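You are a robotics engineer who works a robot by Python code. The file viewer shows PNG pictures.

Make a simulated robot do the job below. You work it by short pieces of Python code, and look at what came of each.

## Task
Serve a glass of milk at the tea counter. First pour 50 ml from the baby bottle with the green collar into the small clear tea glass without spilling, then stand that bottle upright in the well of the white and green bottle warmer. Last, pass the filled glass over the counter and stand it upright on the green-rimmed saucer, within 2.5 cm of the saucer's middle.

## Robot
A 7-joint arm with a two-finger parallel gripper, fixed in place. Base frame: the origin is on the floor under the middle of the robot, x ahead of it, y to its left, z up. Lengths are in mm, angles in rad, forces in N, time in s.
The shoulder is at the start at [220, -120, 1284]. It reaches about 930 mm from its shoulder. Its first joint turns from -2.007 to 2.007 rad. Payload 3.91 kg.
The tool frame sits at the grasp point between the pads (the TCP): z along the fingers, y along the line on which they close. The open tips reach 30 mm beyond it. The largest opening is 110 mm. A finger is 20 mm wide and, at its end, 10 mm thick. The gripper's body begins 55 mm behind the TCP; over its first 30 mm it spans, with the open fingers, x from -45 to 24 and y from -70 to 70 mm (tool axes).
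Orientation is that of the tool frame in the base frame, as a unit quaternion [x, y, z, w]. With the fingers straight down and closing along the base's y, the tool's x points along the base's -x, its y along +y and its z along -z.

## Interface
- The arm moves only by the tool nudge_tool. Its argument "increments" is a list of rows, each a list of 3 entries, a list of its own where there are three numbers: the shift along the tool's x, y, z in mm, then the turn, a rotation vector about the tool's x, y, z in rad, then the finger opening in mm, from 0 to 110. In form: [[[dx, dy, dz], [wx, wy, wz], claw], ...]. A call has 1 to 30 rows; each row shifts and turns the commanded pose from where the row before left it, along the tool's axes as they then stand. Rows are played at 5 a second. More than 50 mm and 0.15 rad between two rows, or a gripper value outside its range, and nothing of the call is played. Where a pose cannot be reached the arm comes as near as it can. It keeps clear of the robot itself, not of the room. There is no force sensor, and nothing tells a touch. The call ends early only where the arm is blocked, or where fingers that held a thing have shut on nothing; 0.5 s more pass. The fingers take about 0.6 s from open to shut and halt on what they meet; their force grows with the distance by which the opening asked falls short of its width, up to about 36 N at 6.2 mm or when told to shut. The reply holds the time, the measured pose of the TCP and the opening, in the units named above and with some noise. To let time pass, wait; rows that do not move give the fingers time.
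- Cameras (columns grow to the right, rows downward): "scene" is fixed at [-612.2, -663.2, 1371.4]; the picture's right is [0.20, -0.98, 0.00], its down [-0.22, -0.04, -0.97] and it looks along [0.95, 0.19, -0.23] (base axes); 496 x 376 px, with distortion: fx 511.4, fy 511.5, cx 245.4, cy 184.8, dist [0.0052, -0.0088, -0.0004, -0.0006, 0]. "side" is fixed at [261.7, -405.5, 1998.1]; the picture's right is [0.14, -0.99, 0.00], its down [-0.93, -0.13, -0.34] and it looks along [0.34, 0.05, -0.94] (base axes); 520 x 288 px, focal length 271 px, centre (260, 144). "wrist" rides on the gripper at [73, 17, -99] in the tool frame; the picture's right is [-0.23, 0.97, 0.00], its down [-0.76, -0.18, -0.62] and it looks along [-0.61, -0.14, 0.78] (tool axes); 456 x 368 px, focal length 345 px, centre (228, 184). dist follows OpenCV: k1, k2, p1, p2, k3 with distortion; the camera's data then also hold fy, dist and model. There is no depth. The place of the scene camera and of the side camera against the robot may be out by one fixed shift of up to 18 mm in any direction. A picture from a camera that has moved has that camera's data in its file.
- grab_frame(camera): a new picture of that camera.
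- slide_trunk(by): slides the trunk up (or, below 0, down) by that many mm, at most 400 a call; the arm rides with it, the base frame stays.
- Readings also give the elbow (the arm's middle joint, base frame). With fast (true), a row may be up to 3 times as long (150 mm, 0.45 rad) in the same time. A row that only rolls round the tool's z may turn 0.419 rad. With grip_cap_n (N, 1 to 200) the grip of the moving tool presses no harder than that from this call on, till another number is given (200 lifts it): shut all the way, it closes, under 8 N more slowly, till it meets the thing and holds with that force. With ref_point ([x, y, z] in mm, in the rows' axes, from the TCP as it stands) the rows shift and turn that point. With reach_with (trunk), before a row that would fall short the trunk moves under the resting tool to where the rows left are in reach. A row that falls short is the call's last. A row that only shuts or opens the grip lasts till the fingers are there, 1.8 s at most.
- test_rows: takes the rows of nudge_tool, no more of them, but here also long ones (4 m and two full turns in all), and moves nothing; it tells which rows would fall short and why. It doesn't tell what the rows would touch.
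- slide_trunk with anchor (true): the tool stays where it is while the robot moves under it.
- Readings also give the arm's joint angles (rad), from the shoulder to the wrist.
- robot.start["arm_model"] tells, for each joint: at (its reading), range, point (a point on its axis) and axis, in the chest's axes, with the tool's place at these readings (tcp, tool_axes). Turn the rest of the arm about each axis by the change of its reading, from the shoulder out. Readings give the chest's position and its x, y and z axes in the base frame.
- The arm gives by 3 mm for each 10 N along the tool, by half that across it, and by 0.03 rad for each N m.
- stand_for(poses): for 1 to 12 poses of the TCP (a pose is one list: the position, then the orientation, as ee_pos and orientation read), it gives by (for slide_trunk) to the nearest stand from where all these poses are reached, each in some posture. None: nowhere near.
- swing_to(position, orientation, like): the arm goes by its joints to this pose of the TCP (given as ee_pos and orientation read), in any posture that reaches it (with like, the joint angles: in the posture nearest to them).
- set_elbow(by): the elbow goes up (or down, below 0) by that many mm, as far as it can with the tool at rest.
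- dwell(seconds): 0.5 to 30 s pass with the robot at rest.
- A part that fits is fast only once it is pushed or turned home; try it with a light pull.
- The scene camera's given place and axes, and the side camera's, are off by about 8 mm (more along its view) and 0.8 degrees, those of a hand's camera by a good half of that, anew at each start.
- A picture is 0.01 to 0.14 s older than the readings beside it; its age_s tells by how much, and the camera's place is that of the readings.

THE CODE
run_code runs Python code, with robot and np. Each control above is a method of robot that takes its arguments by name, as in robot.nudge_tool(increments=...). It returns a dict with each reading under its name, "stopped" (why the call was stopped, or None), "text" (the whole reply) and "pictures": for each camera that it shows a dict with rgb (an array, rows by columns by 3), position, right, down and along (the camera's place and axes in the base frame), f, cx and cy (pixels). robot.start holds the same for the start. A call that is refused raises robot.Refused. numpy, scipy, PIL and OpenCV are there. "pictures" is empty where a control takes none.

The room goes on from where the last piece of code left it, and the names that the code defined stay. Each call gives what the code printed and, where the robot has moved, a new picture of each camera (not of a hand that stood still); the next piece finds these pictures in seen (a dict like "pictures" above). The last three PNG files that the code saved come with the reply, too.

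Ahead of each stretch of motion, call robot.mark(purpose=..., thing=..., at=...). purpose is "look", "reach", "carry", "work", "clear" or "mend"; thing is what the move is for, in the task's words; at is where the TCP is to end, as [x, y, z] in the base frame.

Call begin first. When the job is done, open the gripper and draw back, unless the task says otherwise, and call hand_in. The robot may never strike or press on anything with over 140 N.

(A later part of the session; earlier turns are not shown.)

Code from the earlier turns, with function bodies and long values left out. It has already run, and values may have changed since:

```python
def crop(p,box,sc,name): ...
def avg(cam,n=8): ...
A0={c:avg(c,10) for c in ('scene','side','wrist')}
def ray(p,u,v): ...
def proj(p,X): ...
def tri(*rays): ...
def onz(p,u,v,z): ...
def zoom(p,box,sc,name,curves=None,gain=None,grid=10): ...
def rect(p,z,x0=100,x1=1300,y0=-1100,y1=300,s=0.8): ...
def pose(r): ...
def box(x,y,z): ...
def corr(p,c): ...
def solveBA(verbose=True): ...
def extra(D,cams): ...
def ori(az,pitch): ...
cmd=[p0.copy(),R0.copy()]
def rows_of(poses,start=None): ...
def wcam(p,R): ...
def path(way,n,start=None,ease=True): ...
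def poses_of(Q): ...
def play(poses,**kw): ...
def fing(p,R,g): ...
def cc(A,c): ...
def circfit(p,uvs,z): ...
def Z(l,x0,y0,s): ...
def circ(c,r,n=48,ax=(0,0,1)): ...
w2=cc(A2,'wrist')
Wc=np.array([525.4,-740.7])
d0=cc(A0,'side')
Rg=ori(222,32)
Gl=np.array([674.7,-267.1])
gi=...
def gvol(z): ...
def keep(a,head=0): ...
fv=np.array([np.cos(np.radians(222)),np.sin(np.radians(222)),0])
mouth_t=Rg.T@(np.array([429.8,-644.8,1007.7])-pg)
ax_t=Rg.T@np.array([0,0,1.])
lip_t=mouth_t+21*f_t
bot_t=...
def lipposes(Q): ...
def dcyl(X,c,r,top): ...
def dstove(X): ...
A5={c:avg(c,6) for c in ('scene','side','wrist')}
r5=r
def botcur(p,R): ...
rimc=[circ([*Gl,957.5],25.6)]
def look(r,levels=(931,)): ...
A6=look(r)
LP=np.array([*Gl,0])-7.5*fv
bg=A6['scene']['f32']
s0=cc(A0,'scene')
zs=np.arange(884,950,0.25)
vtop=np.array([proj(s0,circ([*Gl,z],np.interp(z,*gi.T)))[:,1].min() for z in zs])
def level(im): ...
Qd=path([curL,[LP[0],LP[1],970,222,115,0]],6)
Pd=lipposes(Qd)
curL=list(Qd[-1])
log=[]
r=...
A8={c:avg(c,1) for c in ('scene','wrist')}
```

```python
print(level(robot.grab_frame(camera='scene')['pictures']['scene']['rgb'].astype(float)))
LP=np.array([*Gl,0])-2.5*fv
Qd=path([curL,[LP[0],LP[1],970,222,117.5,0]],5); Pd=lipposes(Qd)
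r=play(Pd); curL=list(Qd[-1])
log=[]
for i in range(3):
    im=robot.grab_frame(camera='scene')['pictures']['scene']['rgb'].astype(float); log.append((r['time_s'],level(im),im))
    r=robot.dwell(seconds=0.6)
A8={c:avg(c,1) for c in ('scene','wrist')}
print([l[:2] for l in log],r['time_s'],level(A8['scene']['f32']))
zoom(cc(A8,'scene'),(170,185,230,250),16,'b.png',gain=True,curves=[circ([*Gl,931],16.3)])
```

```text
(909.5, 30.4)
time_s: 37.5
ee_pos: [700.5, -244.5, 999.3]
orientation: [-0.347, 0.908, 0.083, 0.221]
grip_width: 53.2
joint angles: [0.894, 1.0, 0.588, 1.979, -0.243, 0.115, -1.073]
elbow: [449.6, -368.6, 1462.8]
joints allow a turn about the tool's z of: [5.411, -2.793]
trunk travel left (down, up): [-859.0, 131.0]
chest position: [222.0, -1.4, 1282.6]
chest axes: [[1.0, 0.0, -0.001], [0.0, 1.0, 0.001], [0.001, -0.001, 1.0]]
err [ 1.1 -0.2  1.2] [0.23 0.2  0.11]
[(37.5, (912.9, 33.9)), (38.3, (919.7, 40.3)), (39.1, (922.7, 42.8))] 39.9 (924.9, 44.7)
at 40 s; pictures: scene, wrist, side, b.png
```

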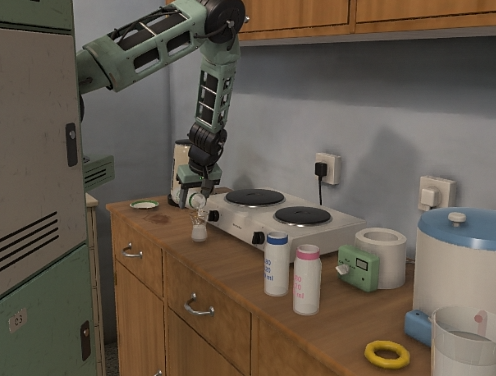

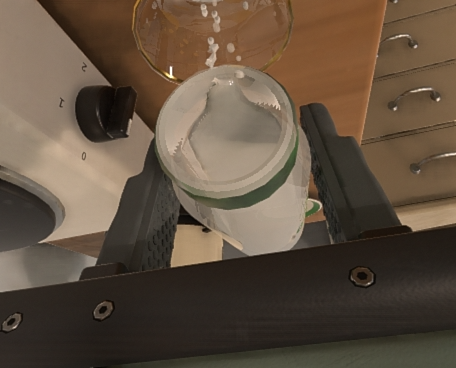

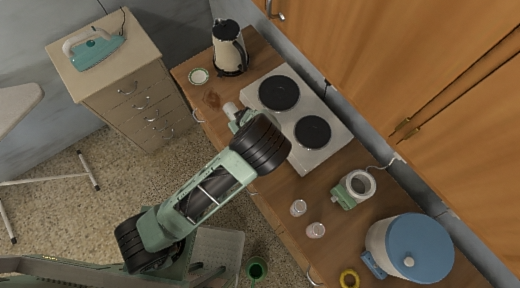

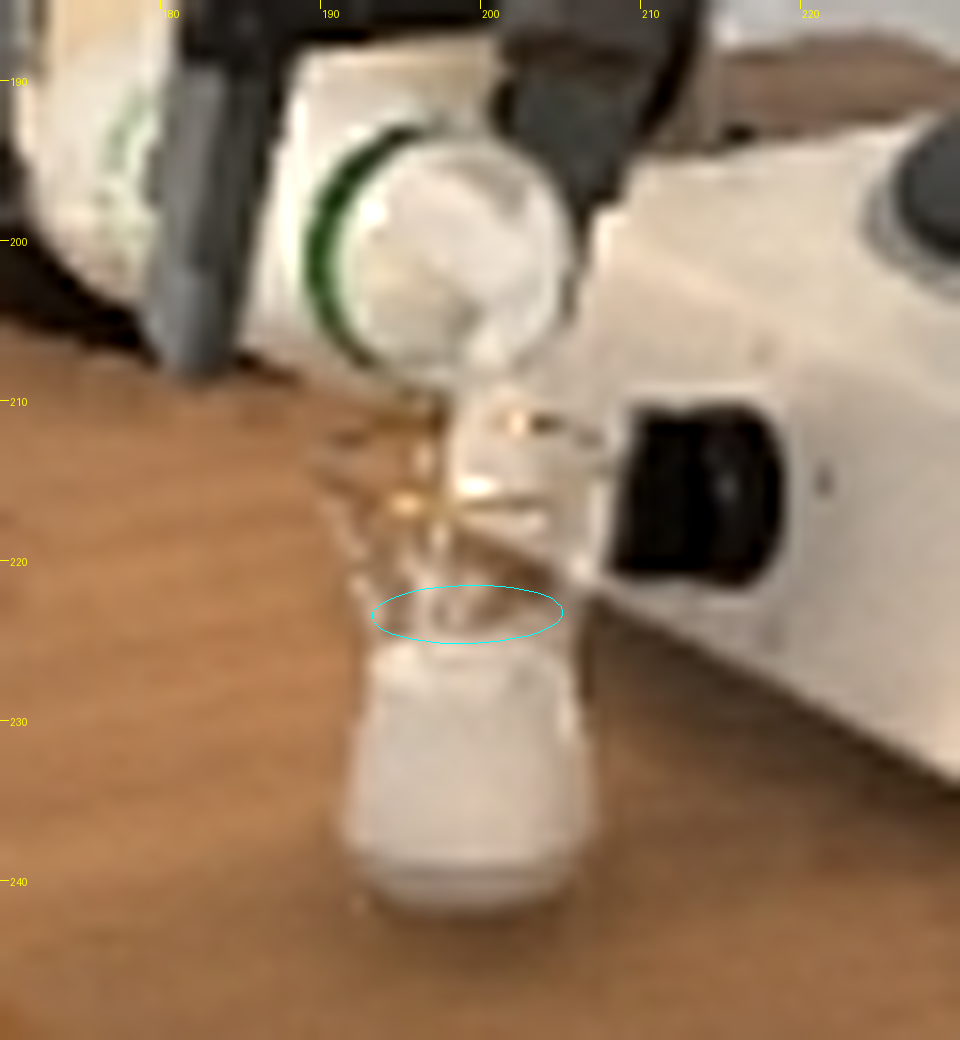

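```python
A9={c:avg(c,4) for c in ('scene','wrist')}
print([level(i) for i in A9['scene']['all']])
zoom(cc(A9,'scene'),(180,203,220,250),22,'b.png',gain=True,curves=[circ([*Gl,931],16.3)])
zoom(cc(A9,'wrist'),(100,0,360,260),4,'a.png',grid=20)
np.set_printoptions(linewidth=200)
print((A9['scene']['f32']-bg)[218:244,189:210,2].round().astype(int))
```

```text
[(927.4, 46.8), (927.8, 47.1), (928.5, 47.7), (928.5, 47.7)]
[[ -1  -1   6   5  -1   0   4   5  61  10   2   7  11  13   6   1   4  -1  -1  -1   1]
 [ -1  -1   3  26   0   1  20  10  11  -1  -2  -3  -1   4   7   2   9   7   2   0   0]
 [ -1   0  -2   5  -4   0  35  36   5   3  10   5   7  -1  -2   1  14  12  -1  -2  -1]
 [  0   0  -1  34   4  -1   3  61  18  10  40  27  -1  -2  -2  11  27   2   0  -4  -5]
 [  1   0  -2  24  26   1   4  49  36  44  37  19   8   8  11   8  14  -4   2   3  -2]
 [  0  -1   0  11  34   5  14  56  32  52  48  45  40  30  47  21   5  -2   1   2   0]
 [  0   1  -2  -4  21  45  54  71  67  67  71  72  72  74  76  47   4  -2   0   0   1]
 [  0   0  -1  -1  66  66  65  73  72  71  74  72  76  78  81  67   9  -1   1   0   0]
 [ -1   1   0  -1  45  59  63  71  72  68  79  78  77  67  80  61   8  -3   3   1   0]
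 [ -1   0   0   0  45  56  58  62  63  68  68  67  66  61  63  48  19  -4   2   0  -1]
 [ -1   0   0   6  50  55  55  58  55  57  62  58  59  61  59  50  32  -5   2   2   1]
 [  0   1   1  11  54  58  55  59  59  58  62  63  60  60  59  49  35  -2   3   3   1]
 [  1   0   2  33  48  53  55  60  61  61  61  62  58  57  56  47  41   2   2  -1   0]
 [  1   1   0  42  52  56  61  62  60  61  60  62  58  58  52  49  45  16   2   4   1]
 [  0   0   0  51  60  59  62  62  61  62  61  60  58  55  51  51  46  20   3   4   3]
 [  0   0   6  54  62  59  59  58  60  58  57  56  56  53  50  50  46  28   0   0   2]
 [  0   1   8  54  59  59  60  58  61  62  56  58  58  59  52  52  43  32  -3  -3  -2]
 [ -1  -1  18  54  58  61  60  57  64  63  60  60  65  59  54  50  45  35  -2  -6  -5]
 [ -1   1  23  56  57  58  53  57  62  64  58  60  62  35  57  47  40  30   0  -8  -6]
 [ -2  -2  15  50  59  55  51  52  51  50  47  51  52  28  49  42  37  15  -3 -10  -8]
 [ -2  -2   3  19  34  30  31  34  35  39  41  42  40  35  15   3  11   3  -7  -9  -7]
 [ -3  -4  -5  14   8   2   5   7   8  12  14  13  10  11   3 -11  -4  -5 -12 -10  -9]
 [ -2  -2  -5  -1   2   1   3   6   8  10  10  10   9   7   3  -1  -6  -7 -10  -9  -7]
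 [ -3  -4  -4  -3  -6  -7  -6  -2  -2  -2  -2  -2  -6  -9 -11 -14  -9  -8 -10  -8  -7]
 [ -4  -6  -5  -6  -5  -9  -9  -8 -12 -14 -14 -15 -16 -16 -13 -11  -9  -7  -8  -8  -7]
 [ -3  -4  -5  -7  -6  -7  -5  -9 -10 -13 -13 -12 -12 -11 -13 -14 -11  -8  -9  -8  -6]]
at 44 s; pictures: b.png, a.png
```

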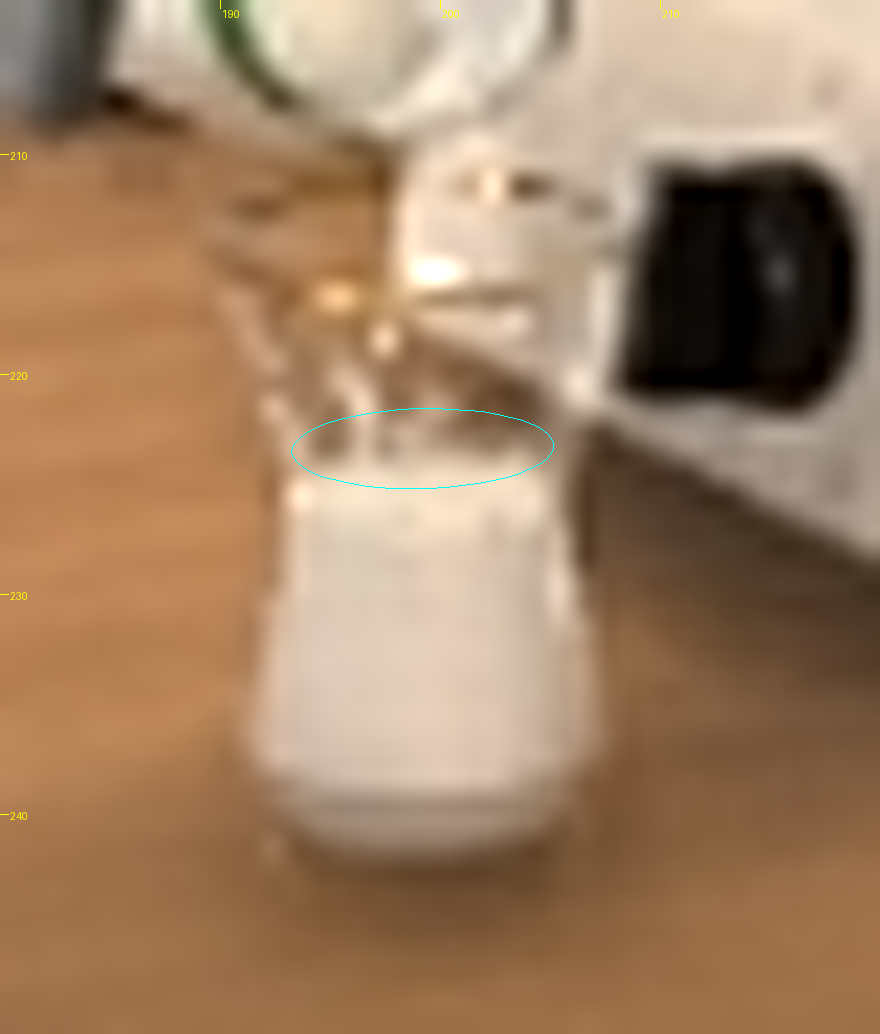

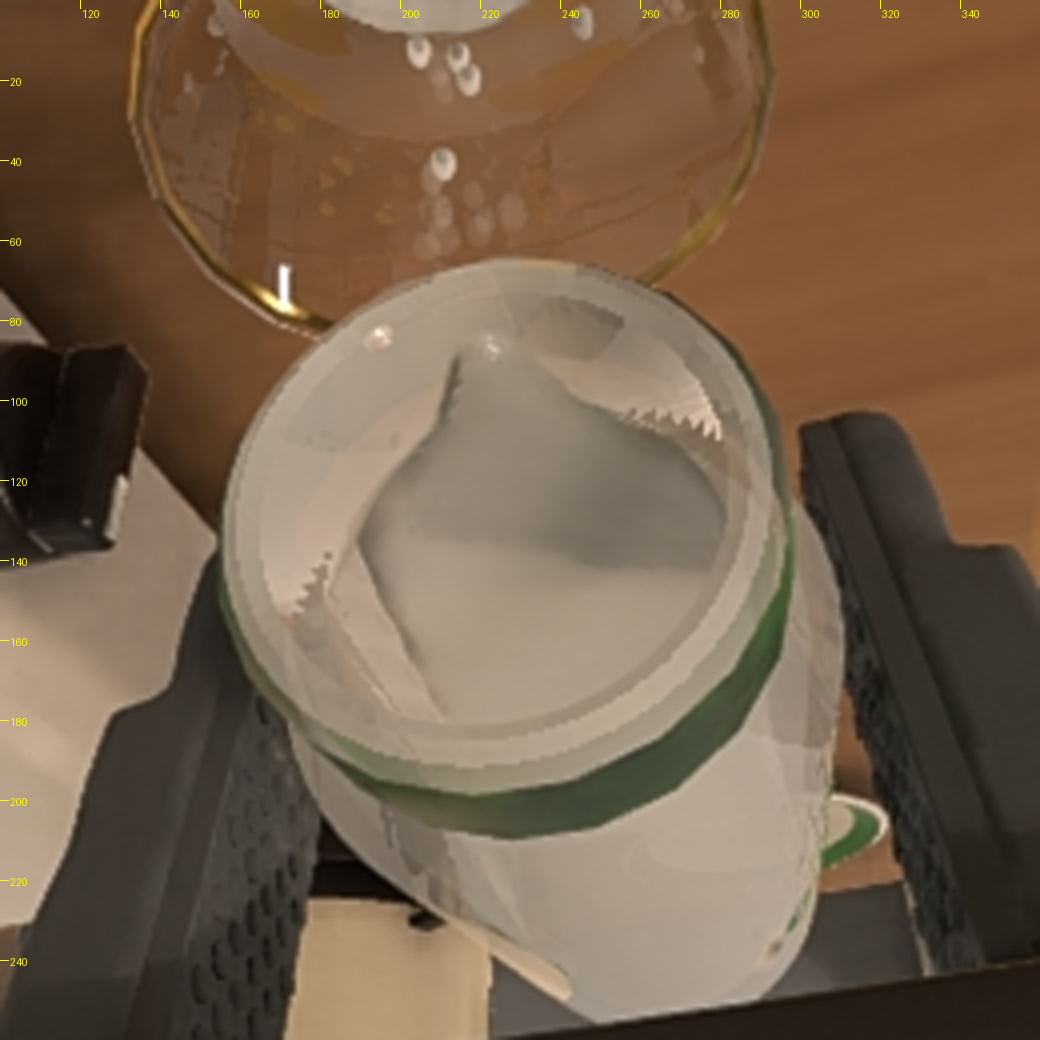

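```python
def level2(im):
    d=(im[...,2]-bg[...,2])[218:230,200:203].mean(1); top=d[7:10].mean()*1.05; i=8
    while i>0 and d[i-1]>top/2: i-=1
    v=218+i-0.5+(top/2-d[i-1])/(d[i]-d[i-1]+1e-9)
    z=np.interp(-v,-vtop,zs); return round(float(z),1),round(float(gvol(z)),1)
print(level2(A9['scene']['f32']),level2(avg('scene',2)['f32']))
Qd=path([curL,[LP[0],LP[1],970,222,118.2,0]],2); Pd=lipposes(Qd)
r=play(Pd); curL=list(Qd[-1])
r=robot.dwell(seconds=2.0)
A10={c:avg(c,4) for c in ('scene','wrist')}
print([level2(i) for i in A10['scene']['all']])
zoom(cc(A10,'scene'),(180,203,220,250),22,'b.png',gain=True,curves=[circ([*Gl,931],16.3)])
zoom(cc(A10,'wrist'),(100,0,360,260),4,'a.png',grid=20,curves=rimc+[circ([*Gl,931],16.3)])
```

```text
(925.5, 45.2) (927.5, 46.9)
time_s: 48.5
ee_pos: [699.7, -245.3, 999.7]
orientation: [-0.346, 0.906, 0.087, 0.226]
grip_width: 53.4
joint angles: [0.911, 1.007, 0.602, 1.979, -0.244, 0.117, -1.08]
elbow: [445.0, -377.3, 1460.6]
joints allow a turn about the tool's z of: [5.585, -2.793]
trunk travel left (down, up): [-859.0, 131.0]
chest position: [222.0, -1.4, 1282.6]
chest axes: [[1.0, 0.0001, -0.001], [-0.0001, 1.0, 0.001], [0.001, -0.001, 1.0]]
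err [ 0.5 -0.8  1.2] [0.02 0.16 0.19]
[(929.9, 48.8), (929.9, 48.8), (930.1, 49.0), (929.3, 48.3)]
at 51 s; pictures: scene, wrist, side, b.png, a.png
```

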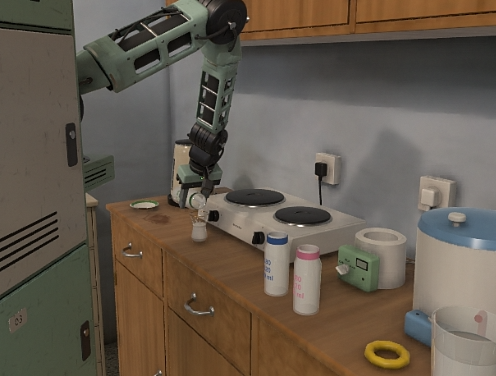

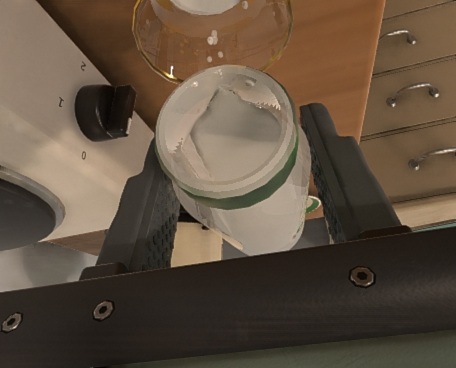

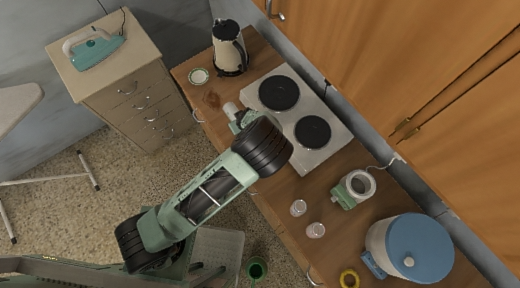

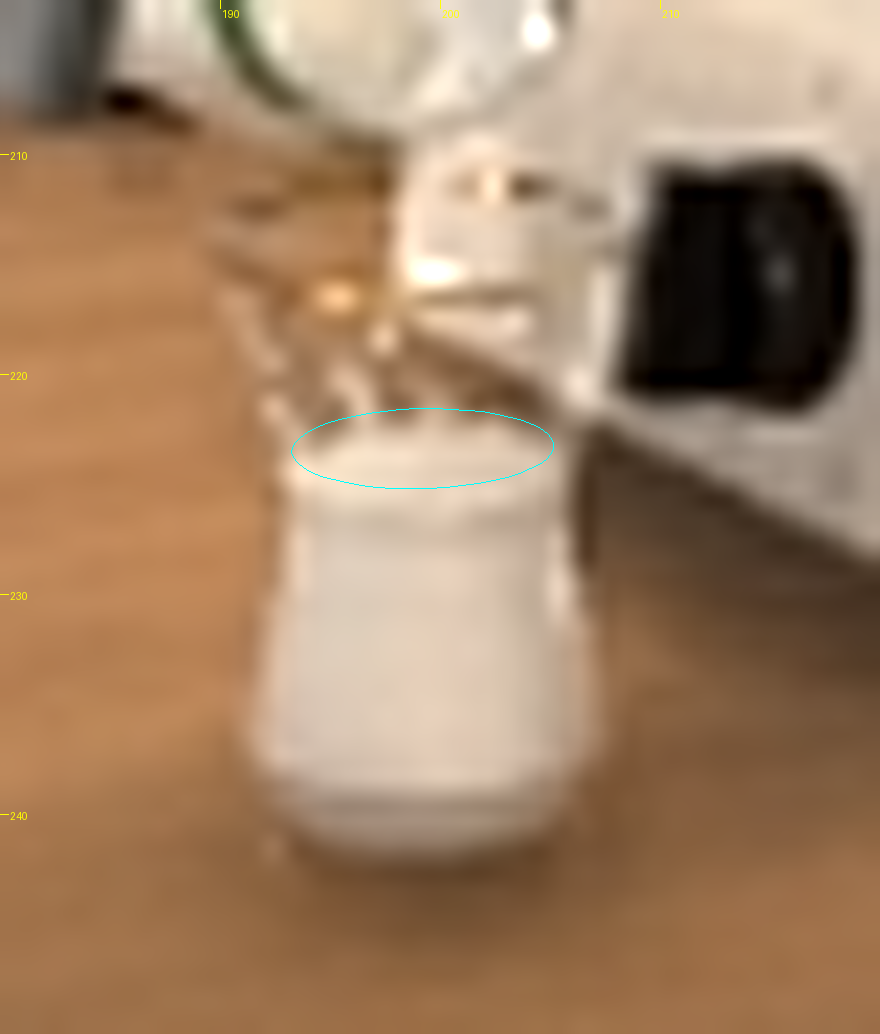

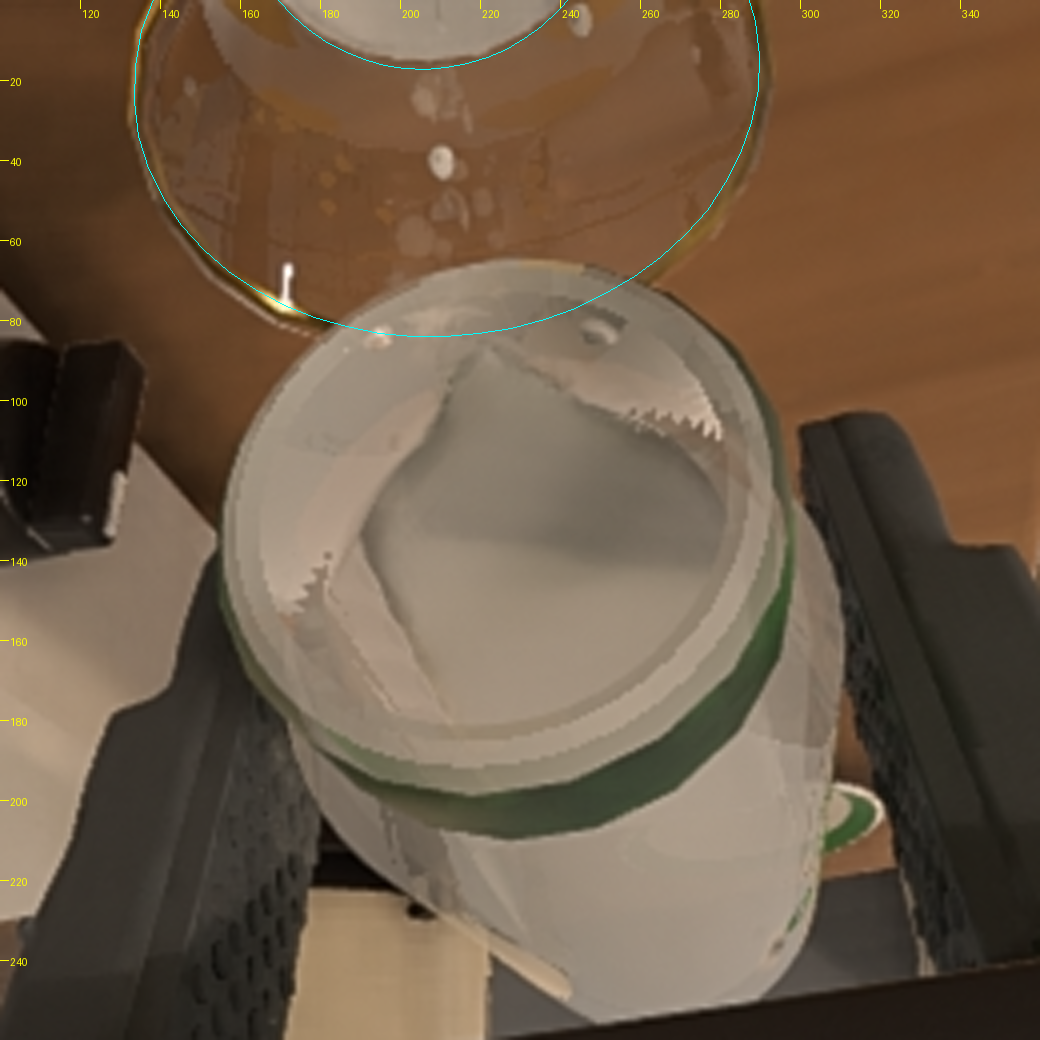

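```python
print(level2(avg('scene',1)['f32']))
Qd=path([curL,[LP[0]+2,LP[1]+2,979,222,105,0],[LP[0]+4,LP[1]+4,1005,222,93,0],[LP[0]+4,LP[1]+4,1070,222,72,0]],15); Pd=lipposes(Qd)
print([round(dcyl(bot_t@R.T+p,Gl,26,958)) for p,R,g in Pd])
robot.mark(purpose="work",thing="end the pour: tip the baby bottle back",at=Pd[-1][0].round().tolist())
r=play(Pd); curL=list(Qd[-1])
A11={c:avg(c,8) for c in ('scene','wrist')}
print([level2(i) for i in A11['scene']['all']])
zoom(cc(A11,'scene'),(170,203,230,255),18,'b.png',gain=True,curves=[circ([*Gl,931],16.3)])
zoom(cc(A11,'wrist'),(100,0,360,260),4,'a.png',grid=20,curves=rimc+[circ([*Gl,931],16.3)])
```

```text
(930.6, 49.4)
[6, 6, 6, 8, 11, 16, 24, 30, 36, 41, 45, 48, 51, 52, 53]
time_s: 58.3
ee_pos: [711.9, -233.8, 1067.2]
orientation: [-0.354, 0.922, -0.058, -0.146]
grip_width: 53.4
joint angles: [0.133, 0.834, 0.005, 1.663, -0.319, 0.874, -0.625]
elbow: [522.2, -161.4, 1510.9]
joints allow a turn about the tool's z of: [4.712, -2.793]
trunk travel left (down, up): [-859.0, 131.0]
chest position: [222.2, -0.9, 1282.6]
chest axes: [[1.0, 0.0, -0.0011], [0.0, 1.0, 0.0007], [0.0011, -0.0007, 1.0]]
err [ 0.5 -0.7 -0.3] [0.21 0.08 0.02]
[(932.3, 50.9), (932.3, 50.8), (932.3, 50.9), (932.4, 50.9), (932.3, 50.9), (932.3, 50.8), (932.4, 50.9), (932.4, 50.9)]
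at 58 s; pictures: scene, wrist, side, b.png, a.png
```

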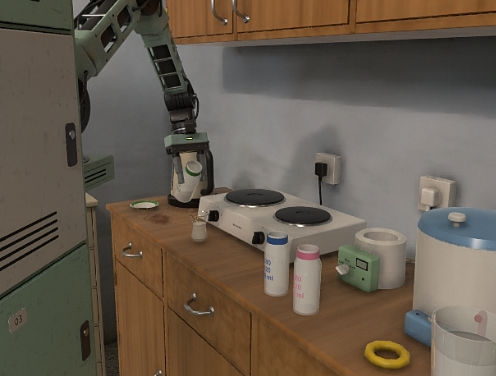

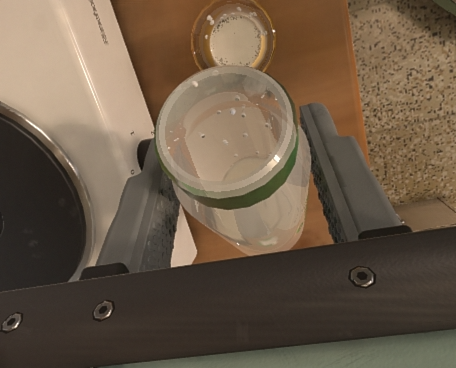

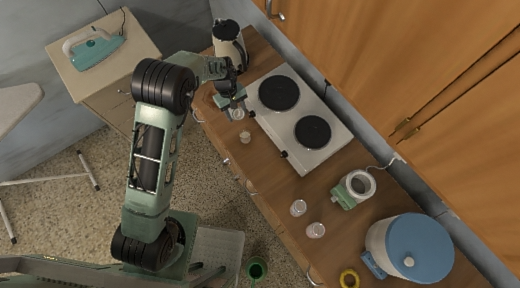

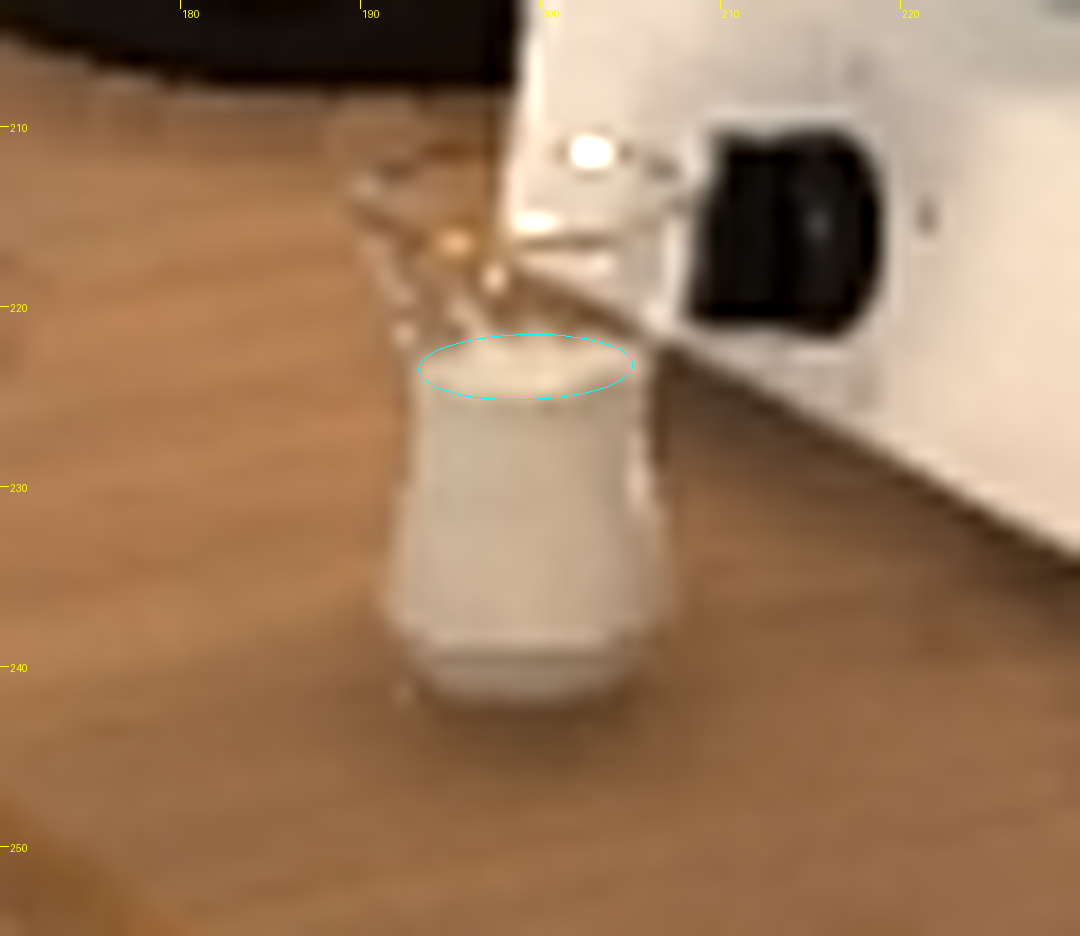

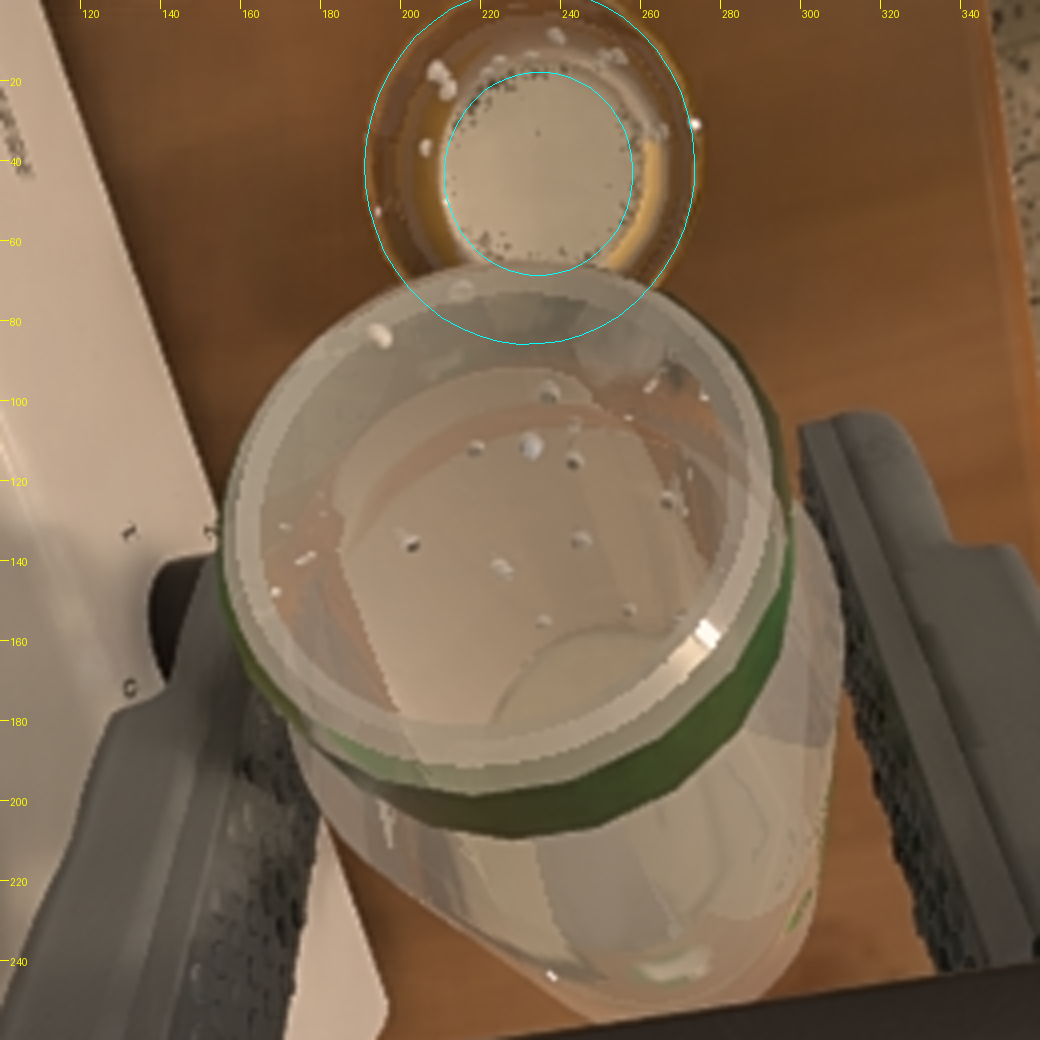

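```python
def axial(A,rr,uv,rad=23.6):
    p,R=pose(rr); o,d=ray(cc(A,'wrist'),*uv); o=R.T@(o-p)-mouth_t; d=R.T@d
    oa=o-ax_t*(o@ax_t); da=d-ax_t*(d@ax_t); t=max(np.roots([da@da,2*oa@da,oa@oa-rad**2])); return (o+t*d)@ax_t
h5,h11=axial(A5,r5,(240,133.5)),axial(A11,r,(246,157))
print(h5,h11,'poured',np.pi*23.6**2*(h5-h11)/1000)
lw=np.array([*Wc,0])+21*fv
Qw=path([curL,[620,-345,1128,222,46,0],[555,-580,1146,222,33,0],[lw[0],lw[1],1134,222,32,0]],24); Pw=lipposes(Qw)
print([(round(dcyl(bot_t@R.T+p,Gl,26,958)),round(dstove(bot_t@R.T+p)),round(dcyl(bot_t@R.T+p,Wc,58,988))) for p,R,g in Pw])
robot.mark(purpose="carry",thing="baby bottle with the green collar, to the bottle warmer's well",at=(Pw[-1][0]-[0,0,93]).round().tolist())
r=play(Pw); curL=list(Qw[-1])
A12={c:avg(c,5) for c in ('scene','wrist','side')}; r12=r; p12,R12=pose(r)
cw=[circ([*Wc,979.9],37.6),circ([*Wc,986],45),circ([*Wc,911],37.6)]
zoom(cc(A12,'wrist'),(60,30,420,290),3,'a.png',grid=20,curves=botcur(p12,R12)+cw)
zoom(cc(A12,'scene'),(330,140,430,300),7,'b.png',gain=True,curves=botcur(p12,R12)+cw[:2])
```

```text
-52.90656020726618 -84.47896808080374 poured 55.24355055404163
[(48, 43, 447), (41, 44, 441), (29, 45, 434), (22, 47, 424), (28, 49, 411), (34, 50, 394), (45, 50, 375), (54, 49, 352), (65, 47, 324), (89, 46, 291), (120, 47, 256), (154, 50, 218), (190, 51, 181), (225, 53, 145), (258, 53, 112), (288, 54, 82), (317, 53, 55), (344, 60, 32), (369, 72, 23), (391, 86, 22), (410, 100, 20), (426, 112, 18), (438, 121, 17), (446, 128, 16)]
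time_s: 63.9
ee_pos: [533.1, -735.0, 1107.2]
orientation: [-0.315, 0.817, -0.175, -0.45]
grip_width: 53.4
joint angles: [0.668, 1.227, -0.391, 1.014, -0.742, 1.087, -1.134]
elbow: [501.1, -359.8, 1381.9]
joints allow a turn about the tool's z of: [4.712, -1.92]
trunk travel left (down, up): [-859.0, 131.0]
chest position: [222.1, -1.8, 1282.6]
chest axes: [[1.0, -0.0001, -0.0011], [0.0001, 1.0, 0.0013], [0.0011, -0.0013, 1.0]]
err [ 0.9 -0.9  2. ] [ 0.28 -0.25 -0.01]
at 64 s; pictures: scene, wrist, side, a.png, b.png
```

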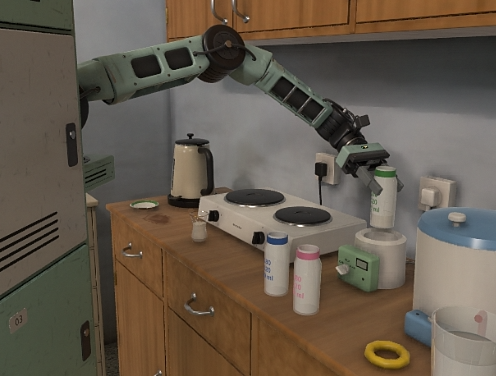

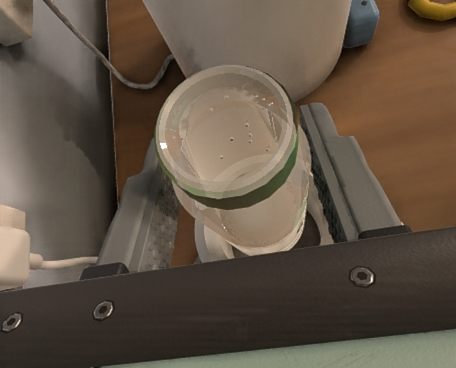

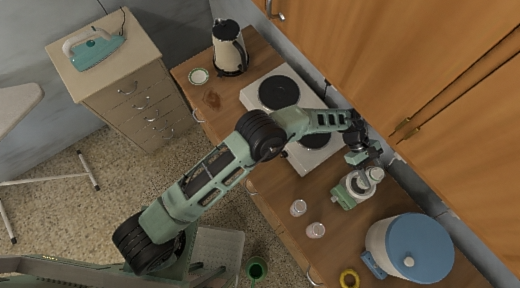

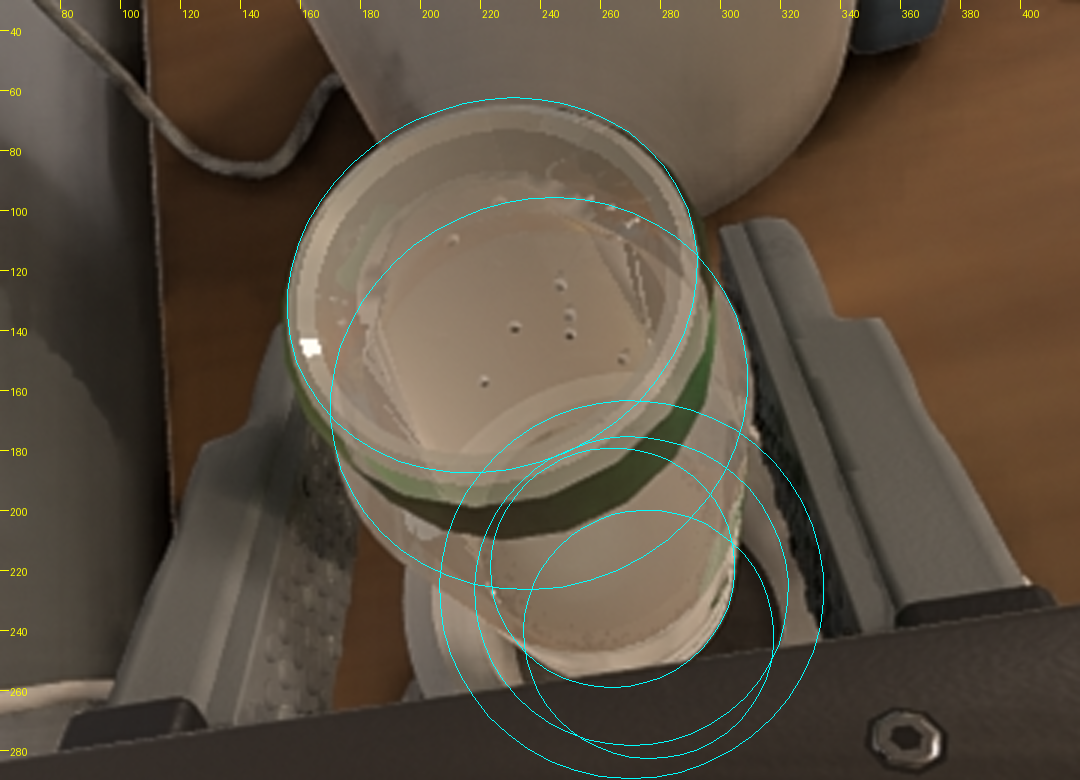

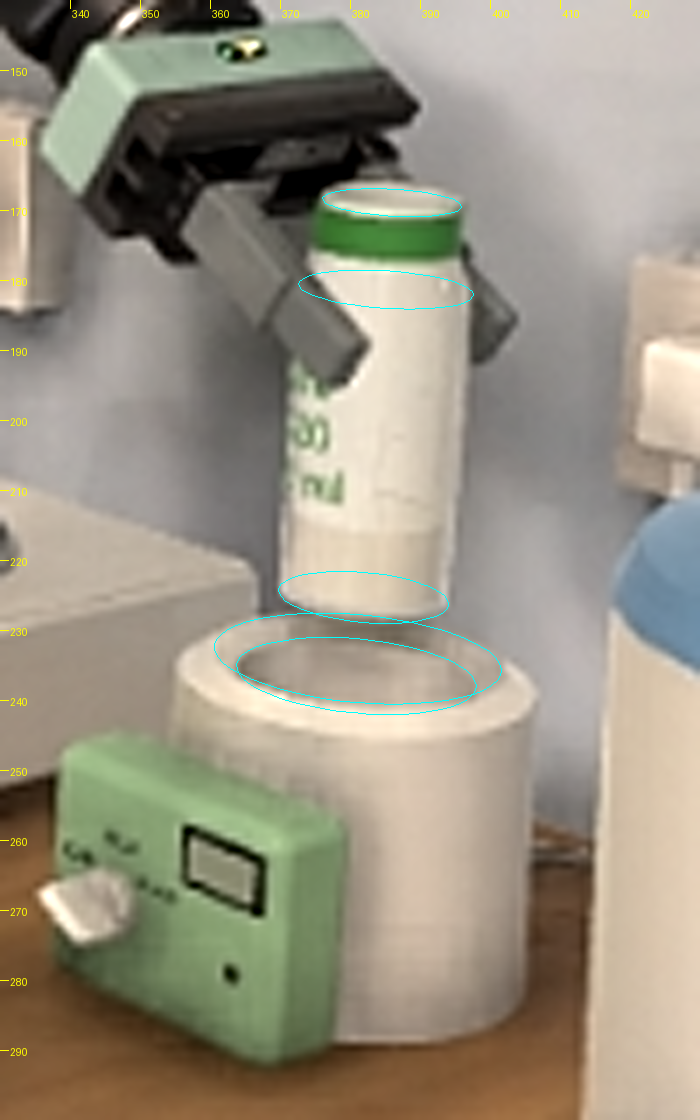

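```python
zoom(w2,(45,115,105,190),14,'a.png',gain=False,curves=[circ([*Wc,z],37.6) for z in (905,920)])
q=dict(w2); q['f32']=np.clip(w2['f32']*2.8,0,255); zoom(q,(45,115,105,190),14,'a.png',curves=[circ([*Wc,z],37.6) for z in (900,920)])
q=dict(d0); q['f32']=np.clip(d0['f32']*1.8,0,255); zoom(q,(345,170,375,200),30,'b.png',curves=[circ([*Wc,z],37.6) for z in (900,920,980)])
zoom(cc(A12,'scene'),(360,195,405,240),20,'c.png',gain=True,curves=[circ(mouth_t+h*ax_t,23.6,48,ax_t)@R12.T+p12 for h in (-72.7-28.6,)])
```

```text
at 64 s; pictures: a.png, b.png, c.png
```

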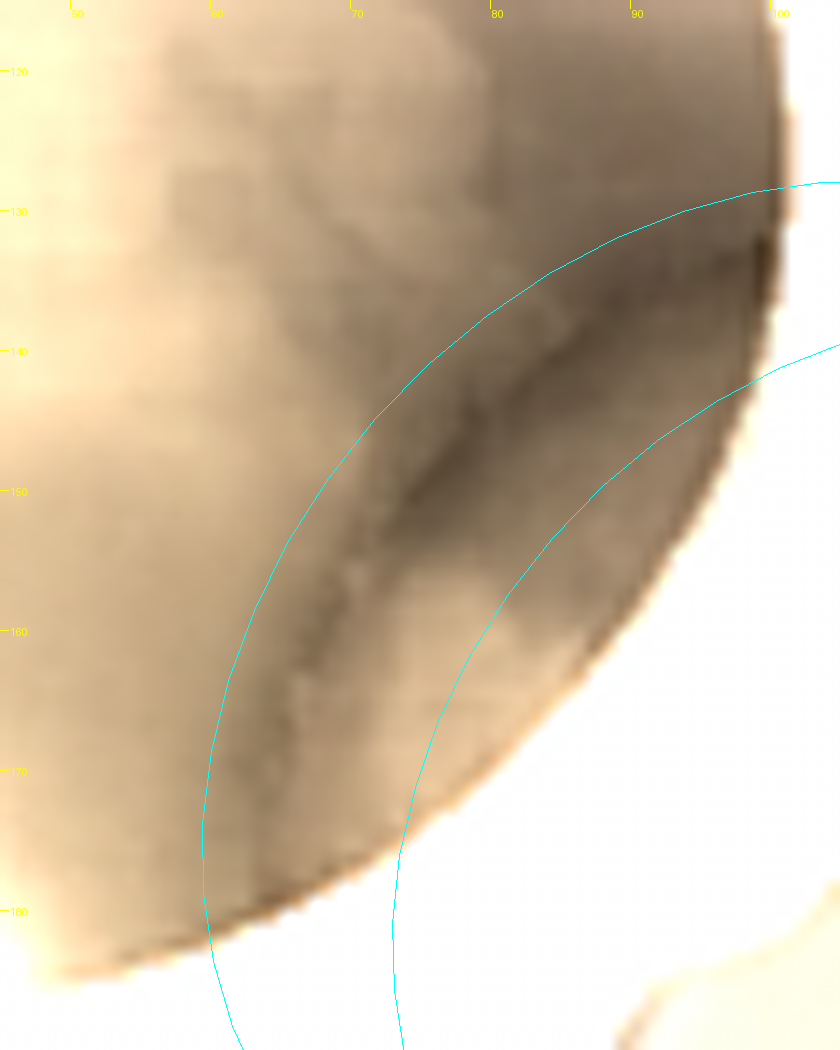

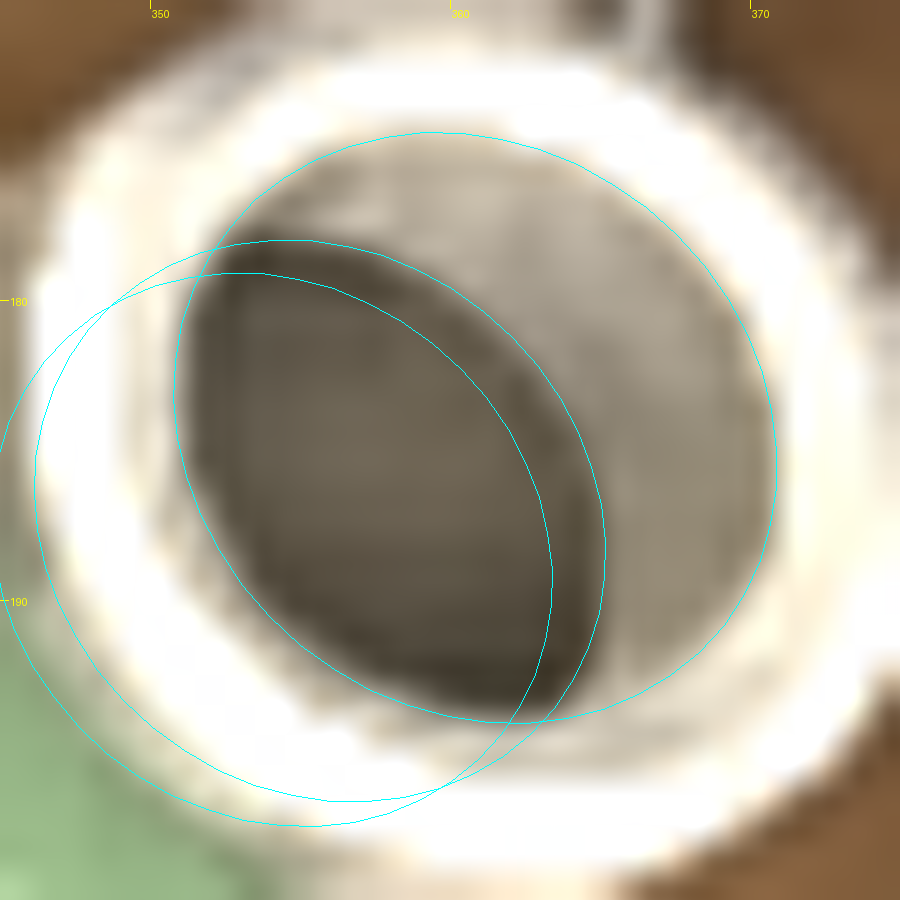

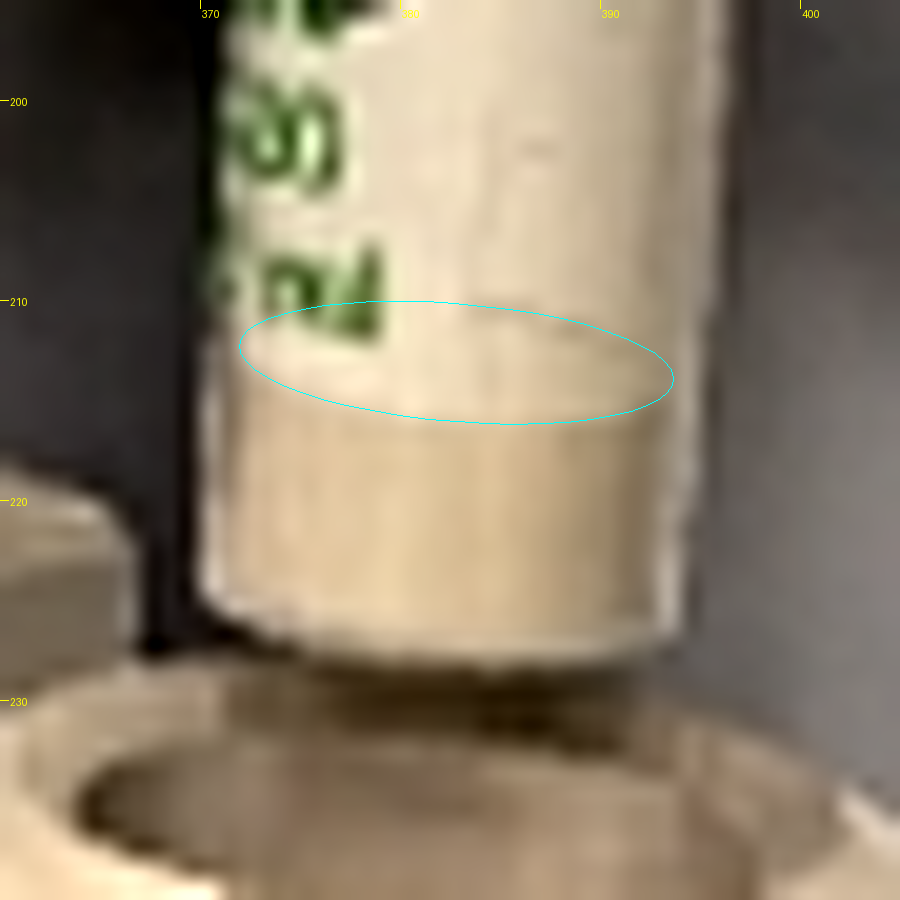

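```python
pw=cmd[0].copy(); cur6=[*pw,222,32,0]
Q=path([cur6,[pw[0],pw[1]+0.5,1013,222,32,0]],10)
r=play(poses_of(Q)); cur6=list(Q[-1])
A13={c:avg(c,5) for c in ('scene','wrist','side')}; r13=r; p13,R13=pose(r)
zoom(cc(A13,'wrist'),(60,30,420,290),3,'a.png',grid=20,curves=botcur(p13,R13)[:1])
zoom(cc(A13,'scene'),(330,180,430,300),9,'b.png',gain=True,curves=botcur(p13,R13)[:1])
```

```text
time_s: 66.4
ee_pos: [533.9, -733.4, 1014.9]
orientation: [-0.315, 0.817, -0.176, -0.45]
grip_width: 53.4
joint angles: [0.682, 1.414, -0.389, 0.899, -0.73, 1.063, -1.059]
elbow: [507.5, -370.8, 1311.0]
joints allow a turn about the tool's z of: [4.538, -2.094]
trunk travel left (down, up): [-859.0, 131.0]
chest position: [222.1, -1.8, 1282.6]
chest axes: [[1.0, 0.0, -0.0011], [0.0, 1.0, 0.0013], [0.0011, -0.0013, 1.0]]
err [1.7 0.2 1.9] [ 0.38 -0.22  0.04]
at 66 s; pictures: scene, wrist, side, a.png, b.png
```

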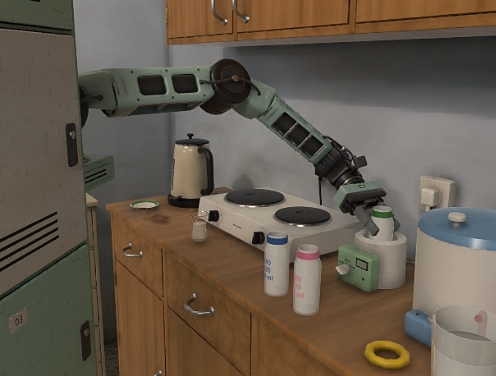

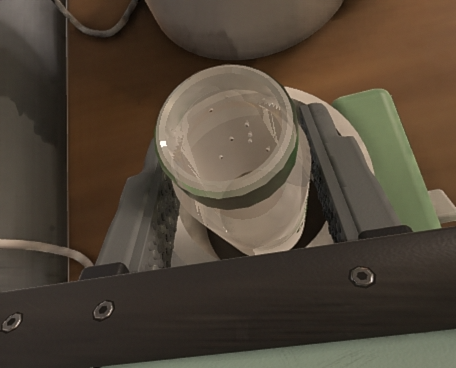

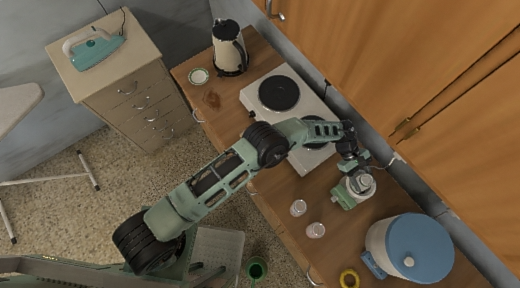

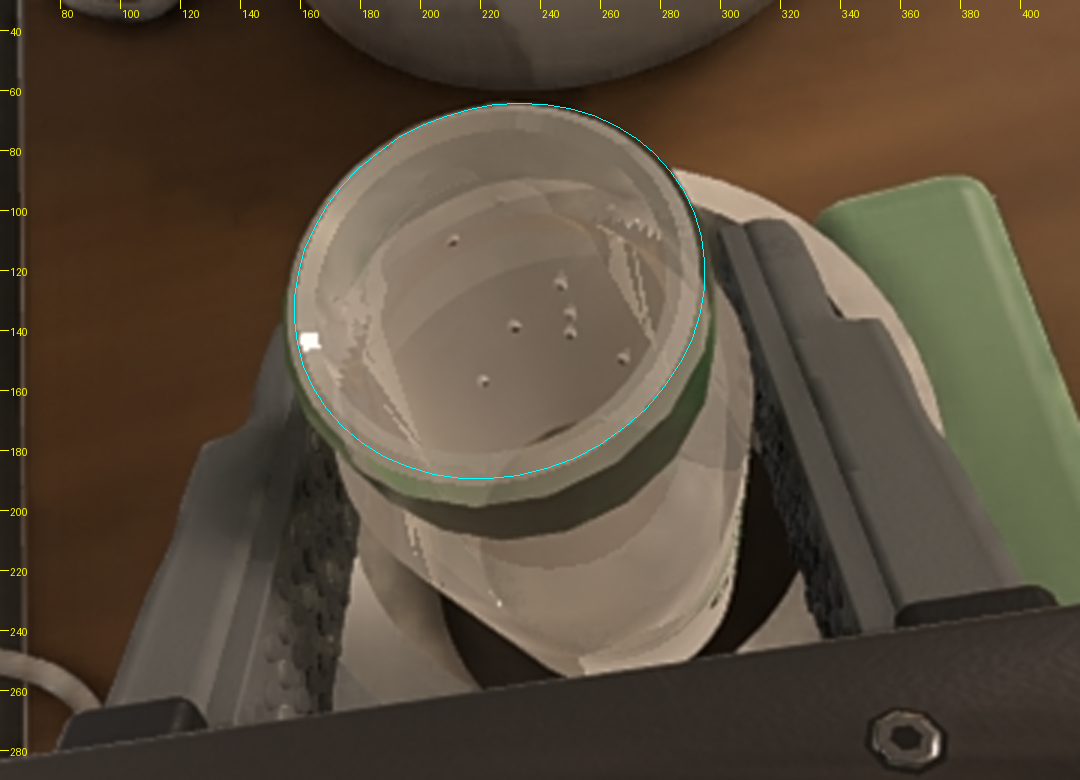

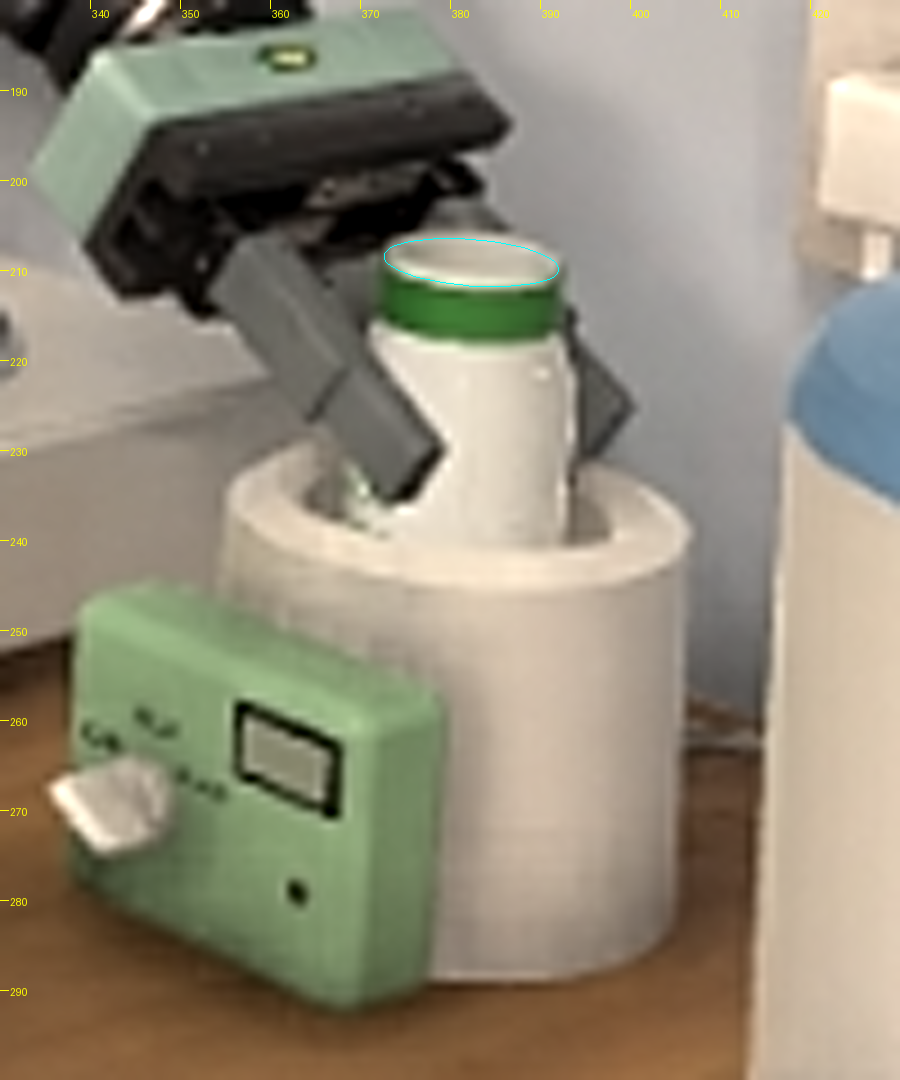

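```python
ps=cmd[0]-[0,0,2]
r=play([(ps,Rg,0)])
back=ps-62*Rg[:,2]+[0,0,12]
robot.mark(purpose="clear",thing="baby bottle with the green collar",at=back.round().tolist())
Q=path([[*ps,222,32,74],[*back,222,32,78]],6)
r=play([(ps,Rg,74)]+poses_of(Q)); cur6=list(Q[-1])
A14={c:avg(c,5) for c in ('scene','wrist','side')}; r14=r; p14,R14=pose(r)
zoom(cc(A14,'wrist'),(60,0,420,290),3,'a.png',grid=20,curves=botcur(p13,R13)[:1]+cw[:1])
zoom(cc(A14,'scene'),(330,180,430,300),9,'b.png',gain=True,curves=botcur(p13,R13)[:1]+cw[:1])
print(tri(ray(s0,97,201),ray(d0,161.5,55)))
```

```text
time_s: 66.9
ee_pos: [534.2, -734.2, 1013.7]
orientation: [-0.315, 0.817, -0.176, -0.45]
grip_width: 53.4
joint angles: [0.684, 1.417, -0.389, 0.895, -0.73, 1.063, -1.058]
elbow: [506.5, -373.2, 1305.4]
joints allow a turn about the tool's z of: [4.538, -2.094]
trunk travel left (down, up): [-859.0, 131.0]
chest position: [222.1, -1.8, 1282.6]
chest axes: [[1.0, 0.0, -0.0011], [0.0, 1.0, 0.0013], [0.0011, -0.0013, 1.0]]
err [ 2.  -0.6  2.7] [ 0.38 -0.22  0.04]
time_s: 69.1
ee_pos: [571.8, -698.6, 1057.5]
orientation: [-0.316, 0.816, -0.175, -0.451]
grip_width: 77.3
joint angles: [0.616, 1.318, -0.344, 0.96, -0.749, 1.145, -1.049]
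elbow: [520.6, -348.8, 1344.5]
joints allow a turn about the tool's z of: [4.538, -2.094]
trunk travel left (down, up): [-859.0, 131.0]
chest position: [221.8, -2.3, 1282.7]
chest axes: [[1.0, -0.0001, -0.0011], [0.0001, 1.0, 0.0012], [0.0011, -0.0012, 1.0]]
err [ 0.6 -0.2  1.6] [ 0.32 -0.13 -0.16]
(array([1071.3,  243.6,  857.7]), [3.4, 3.4])
at 69 s; pictures: scene, wrist, side, a.png, b.png
```

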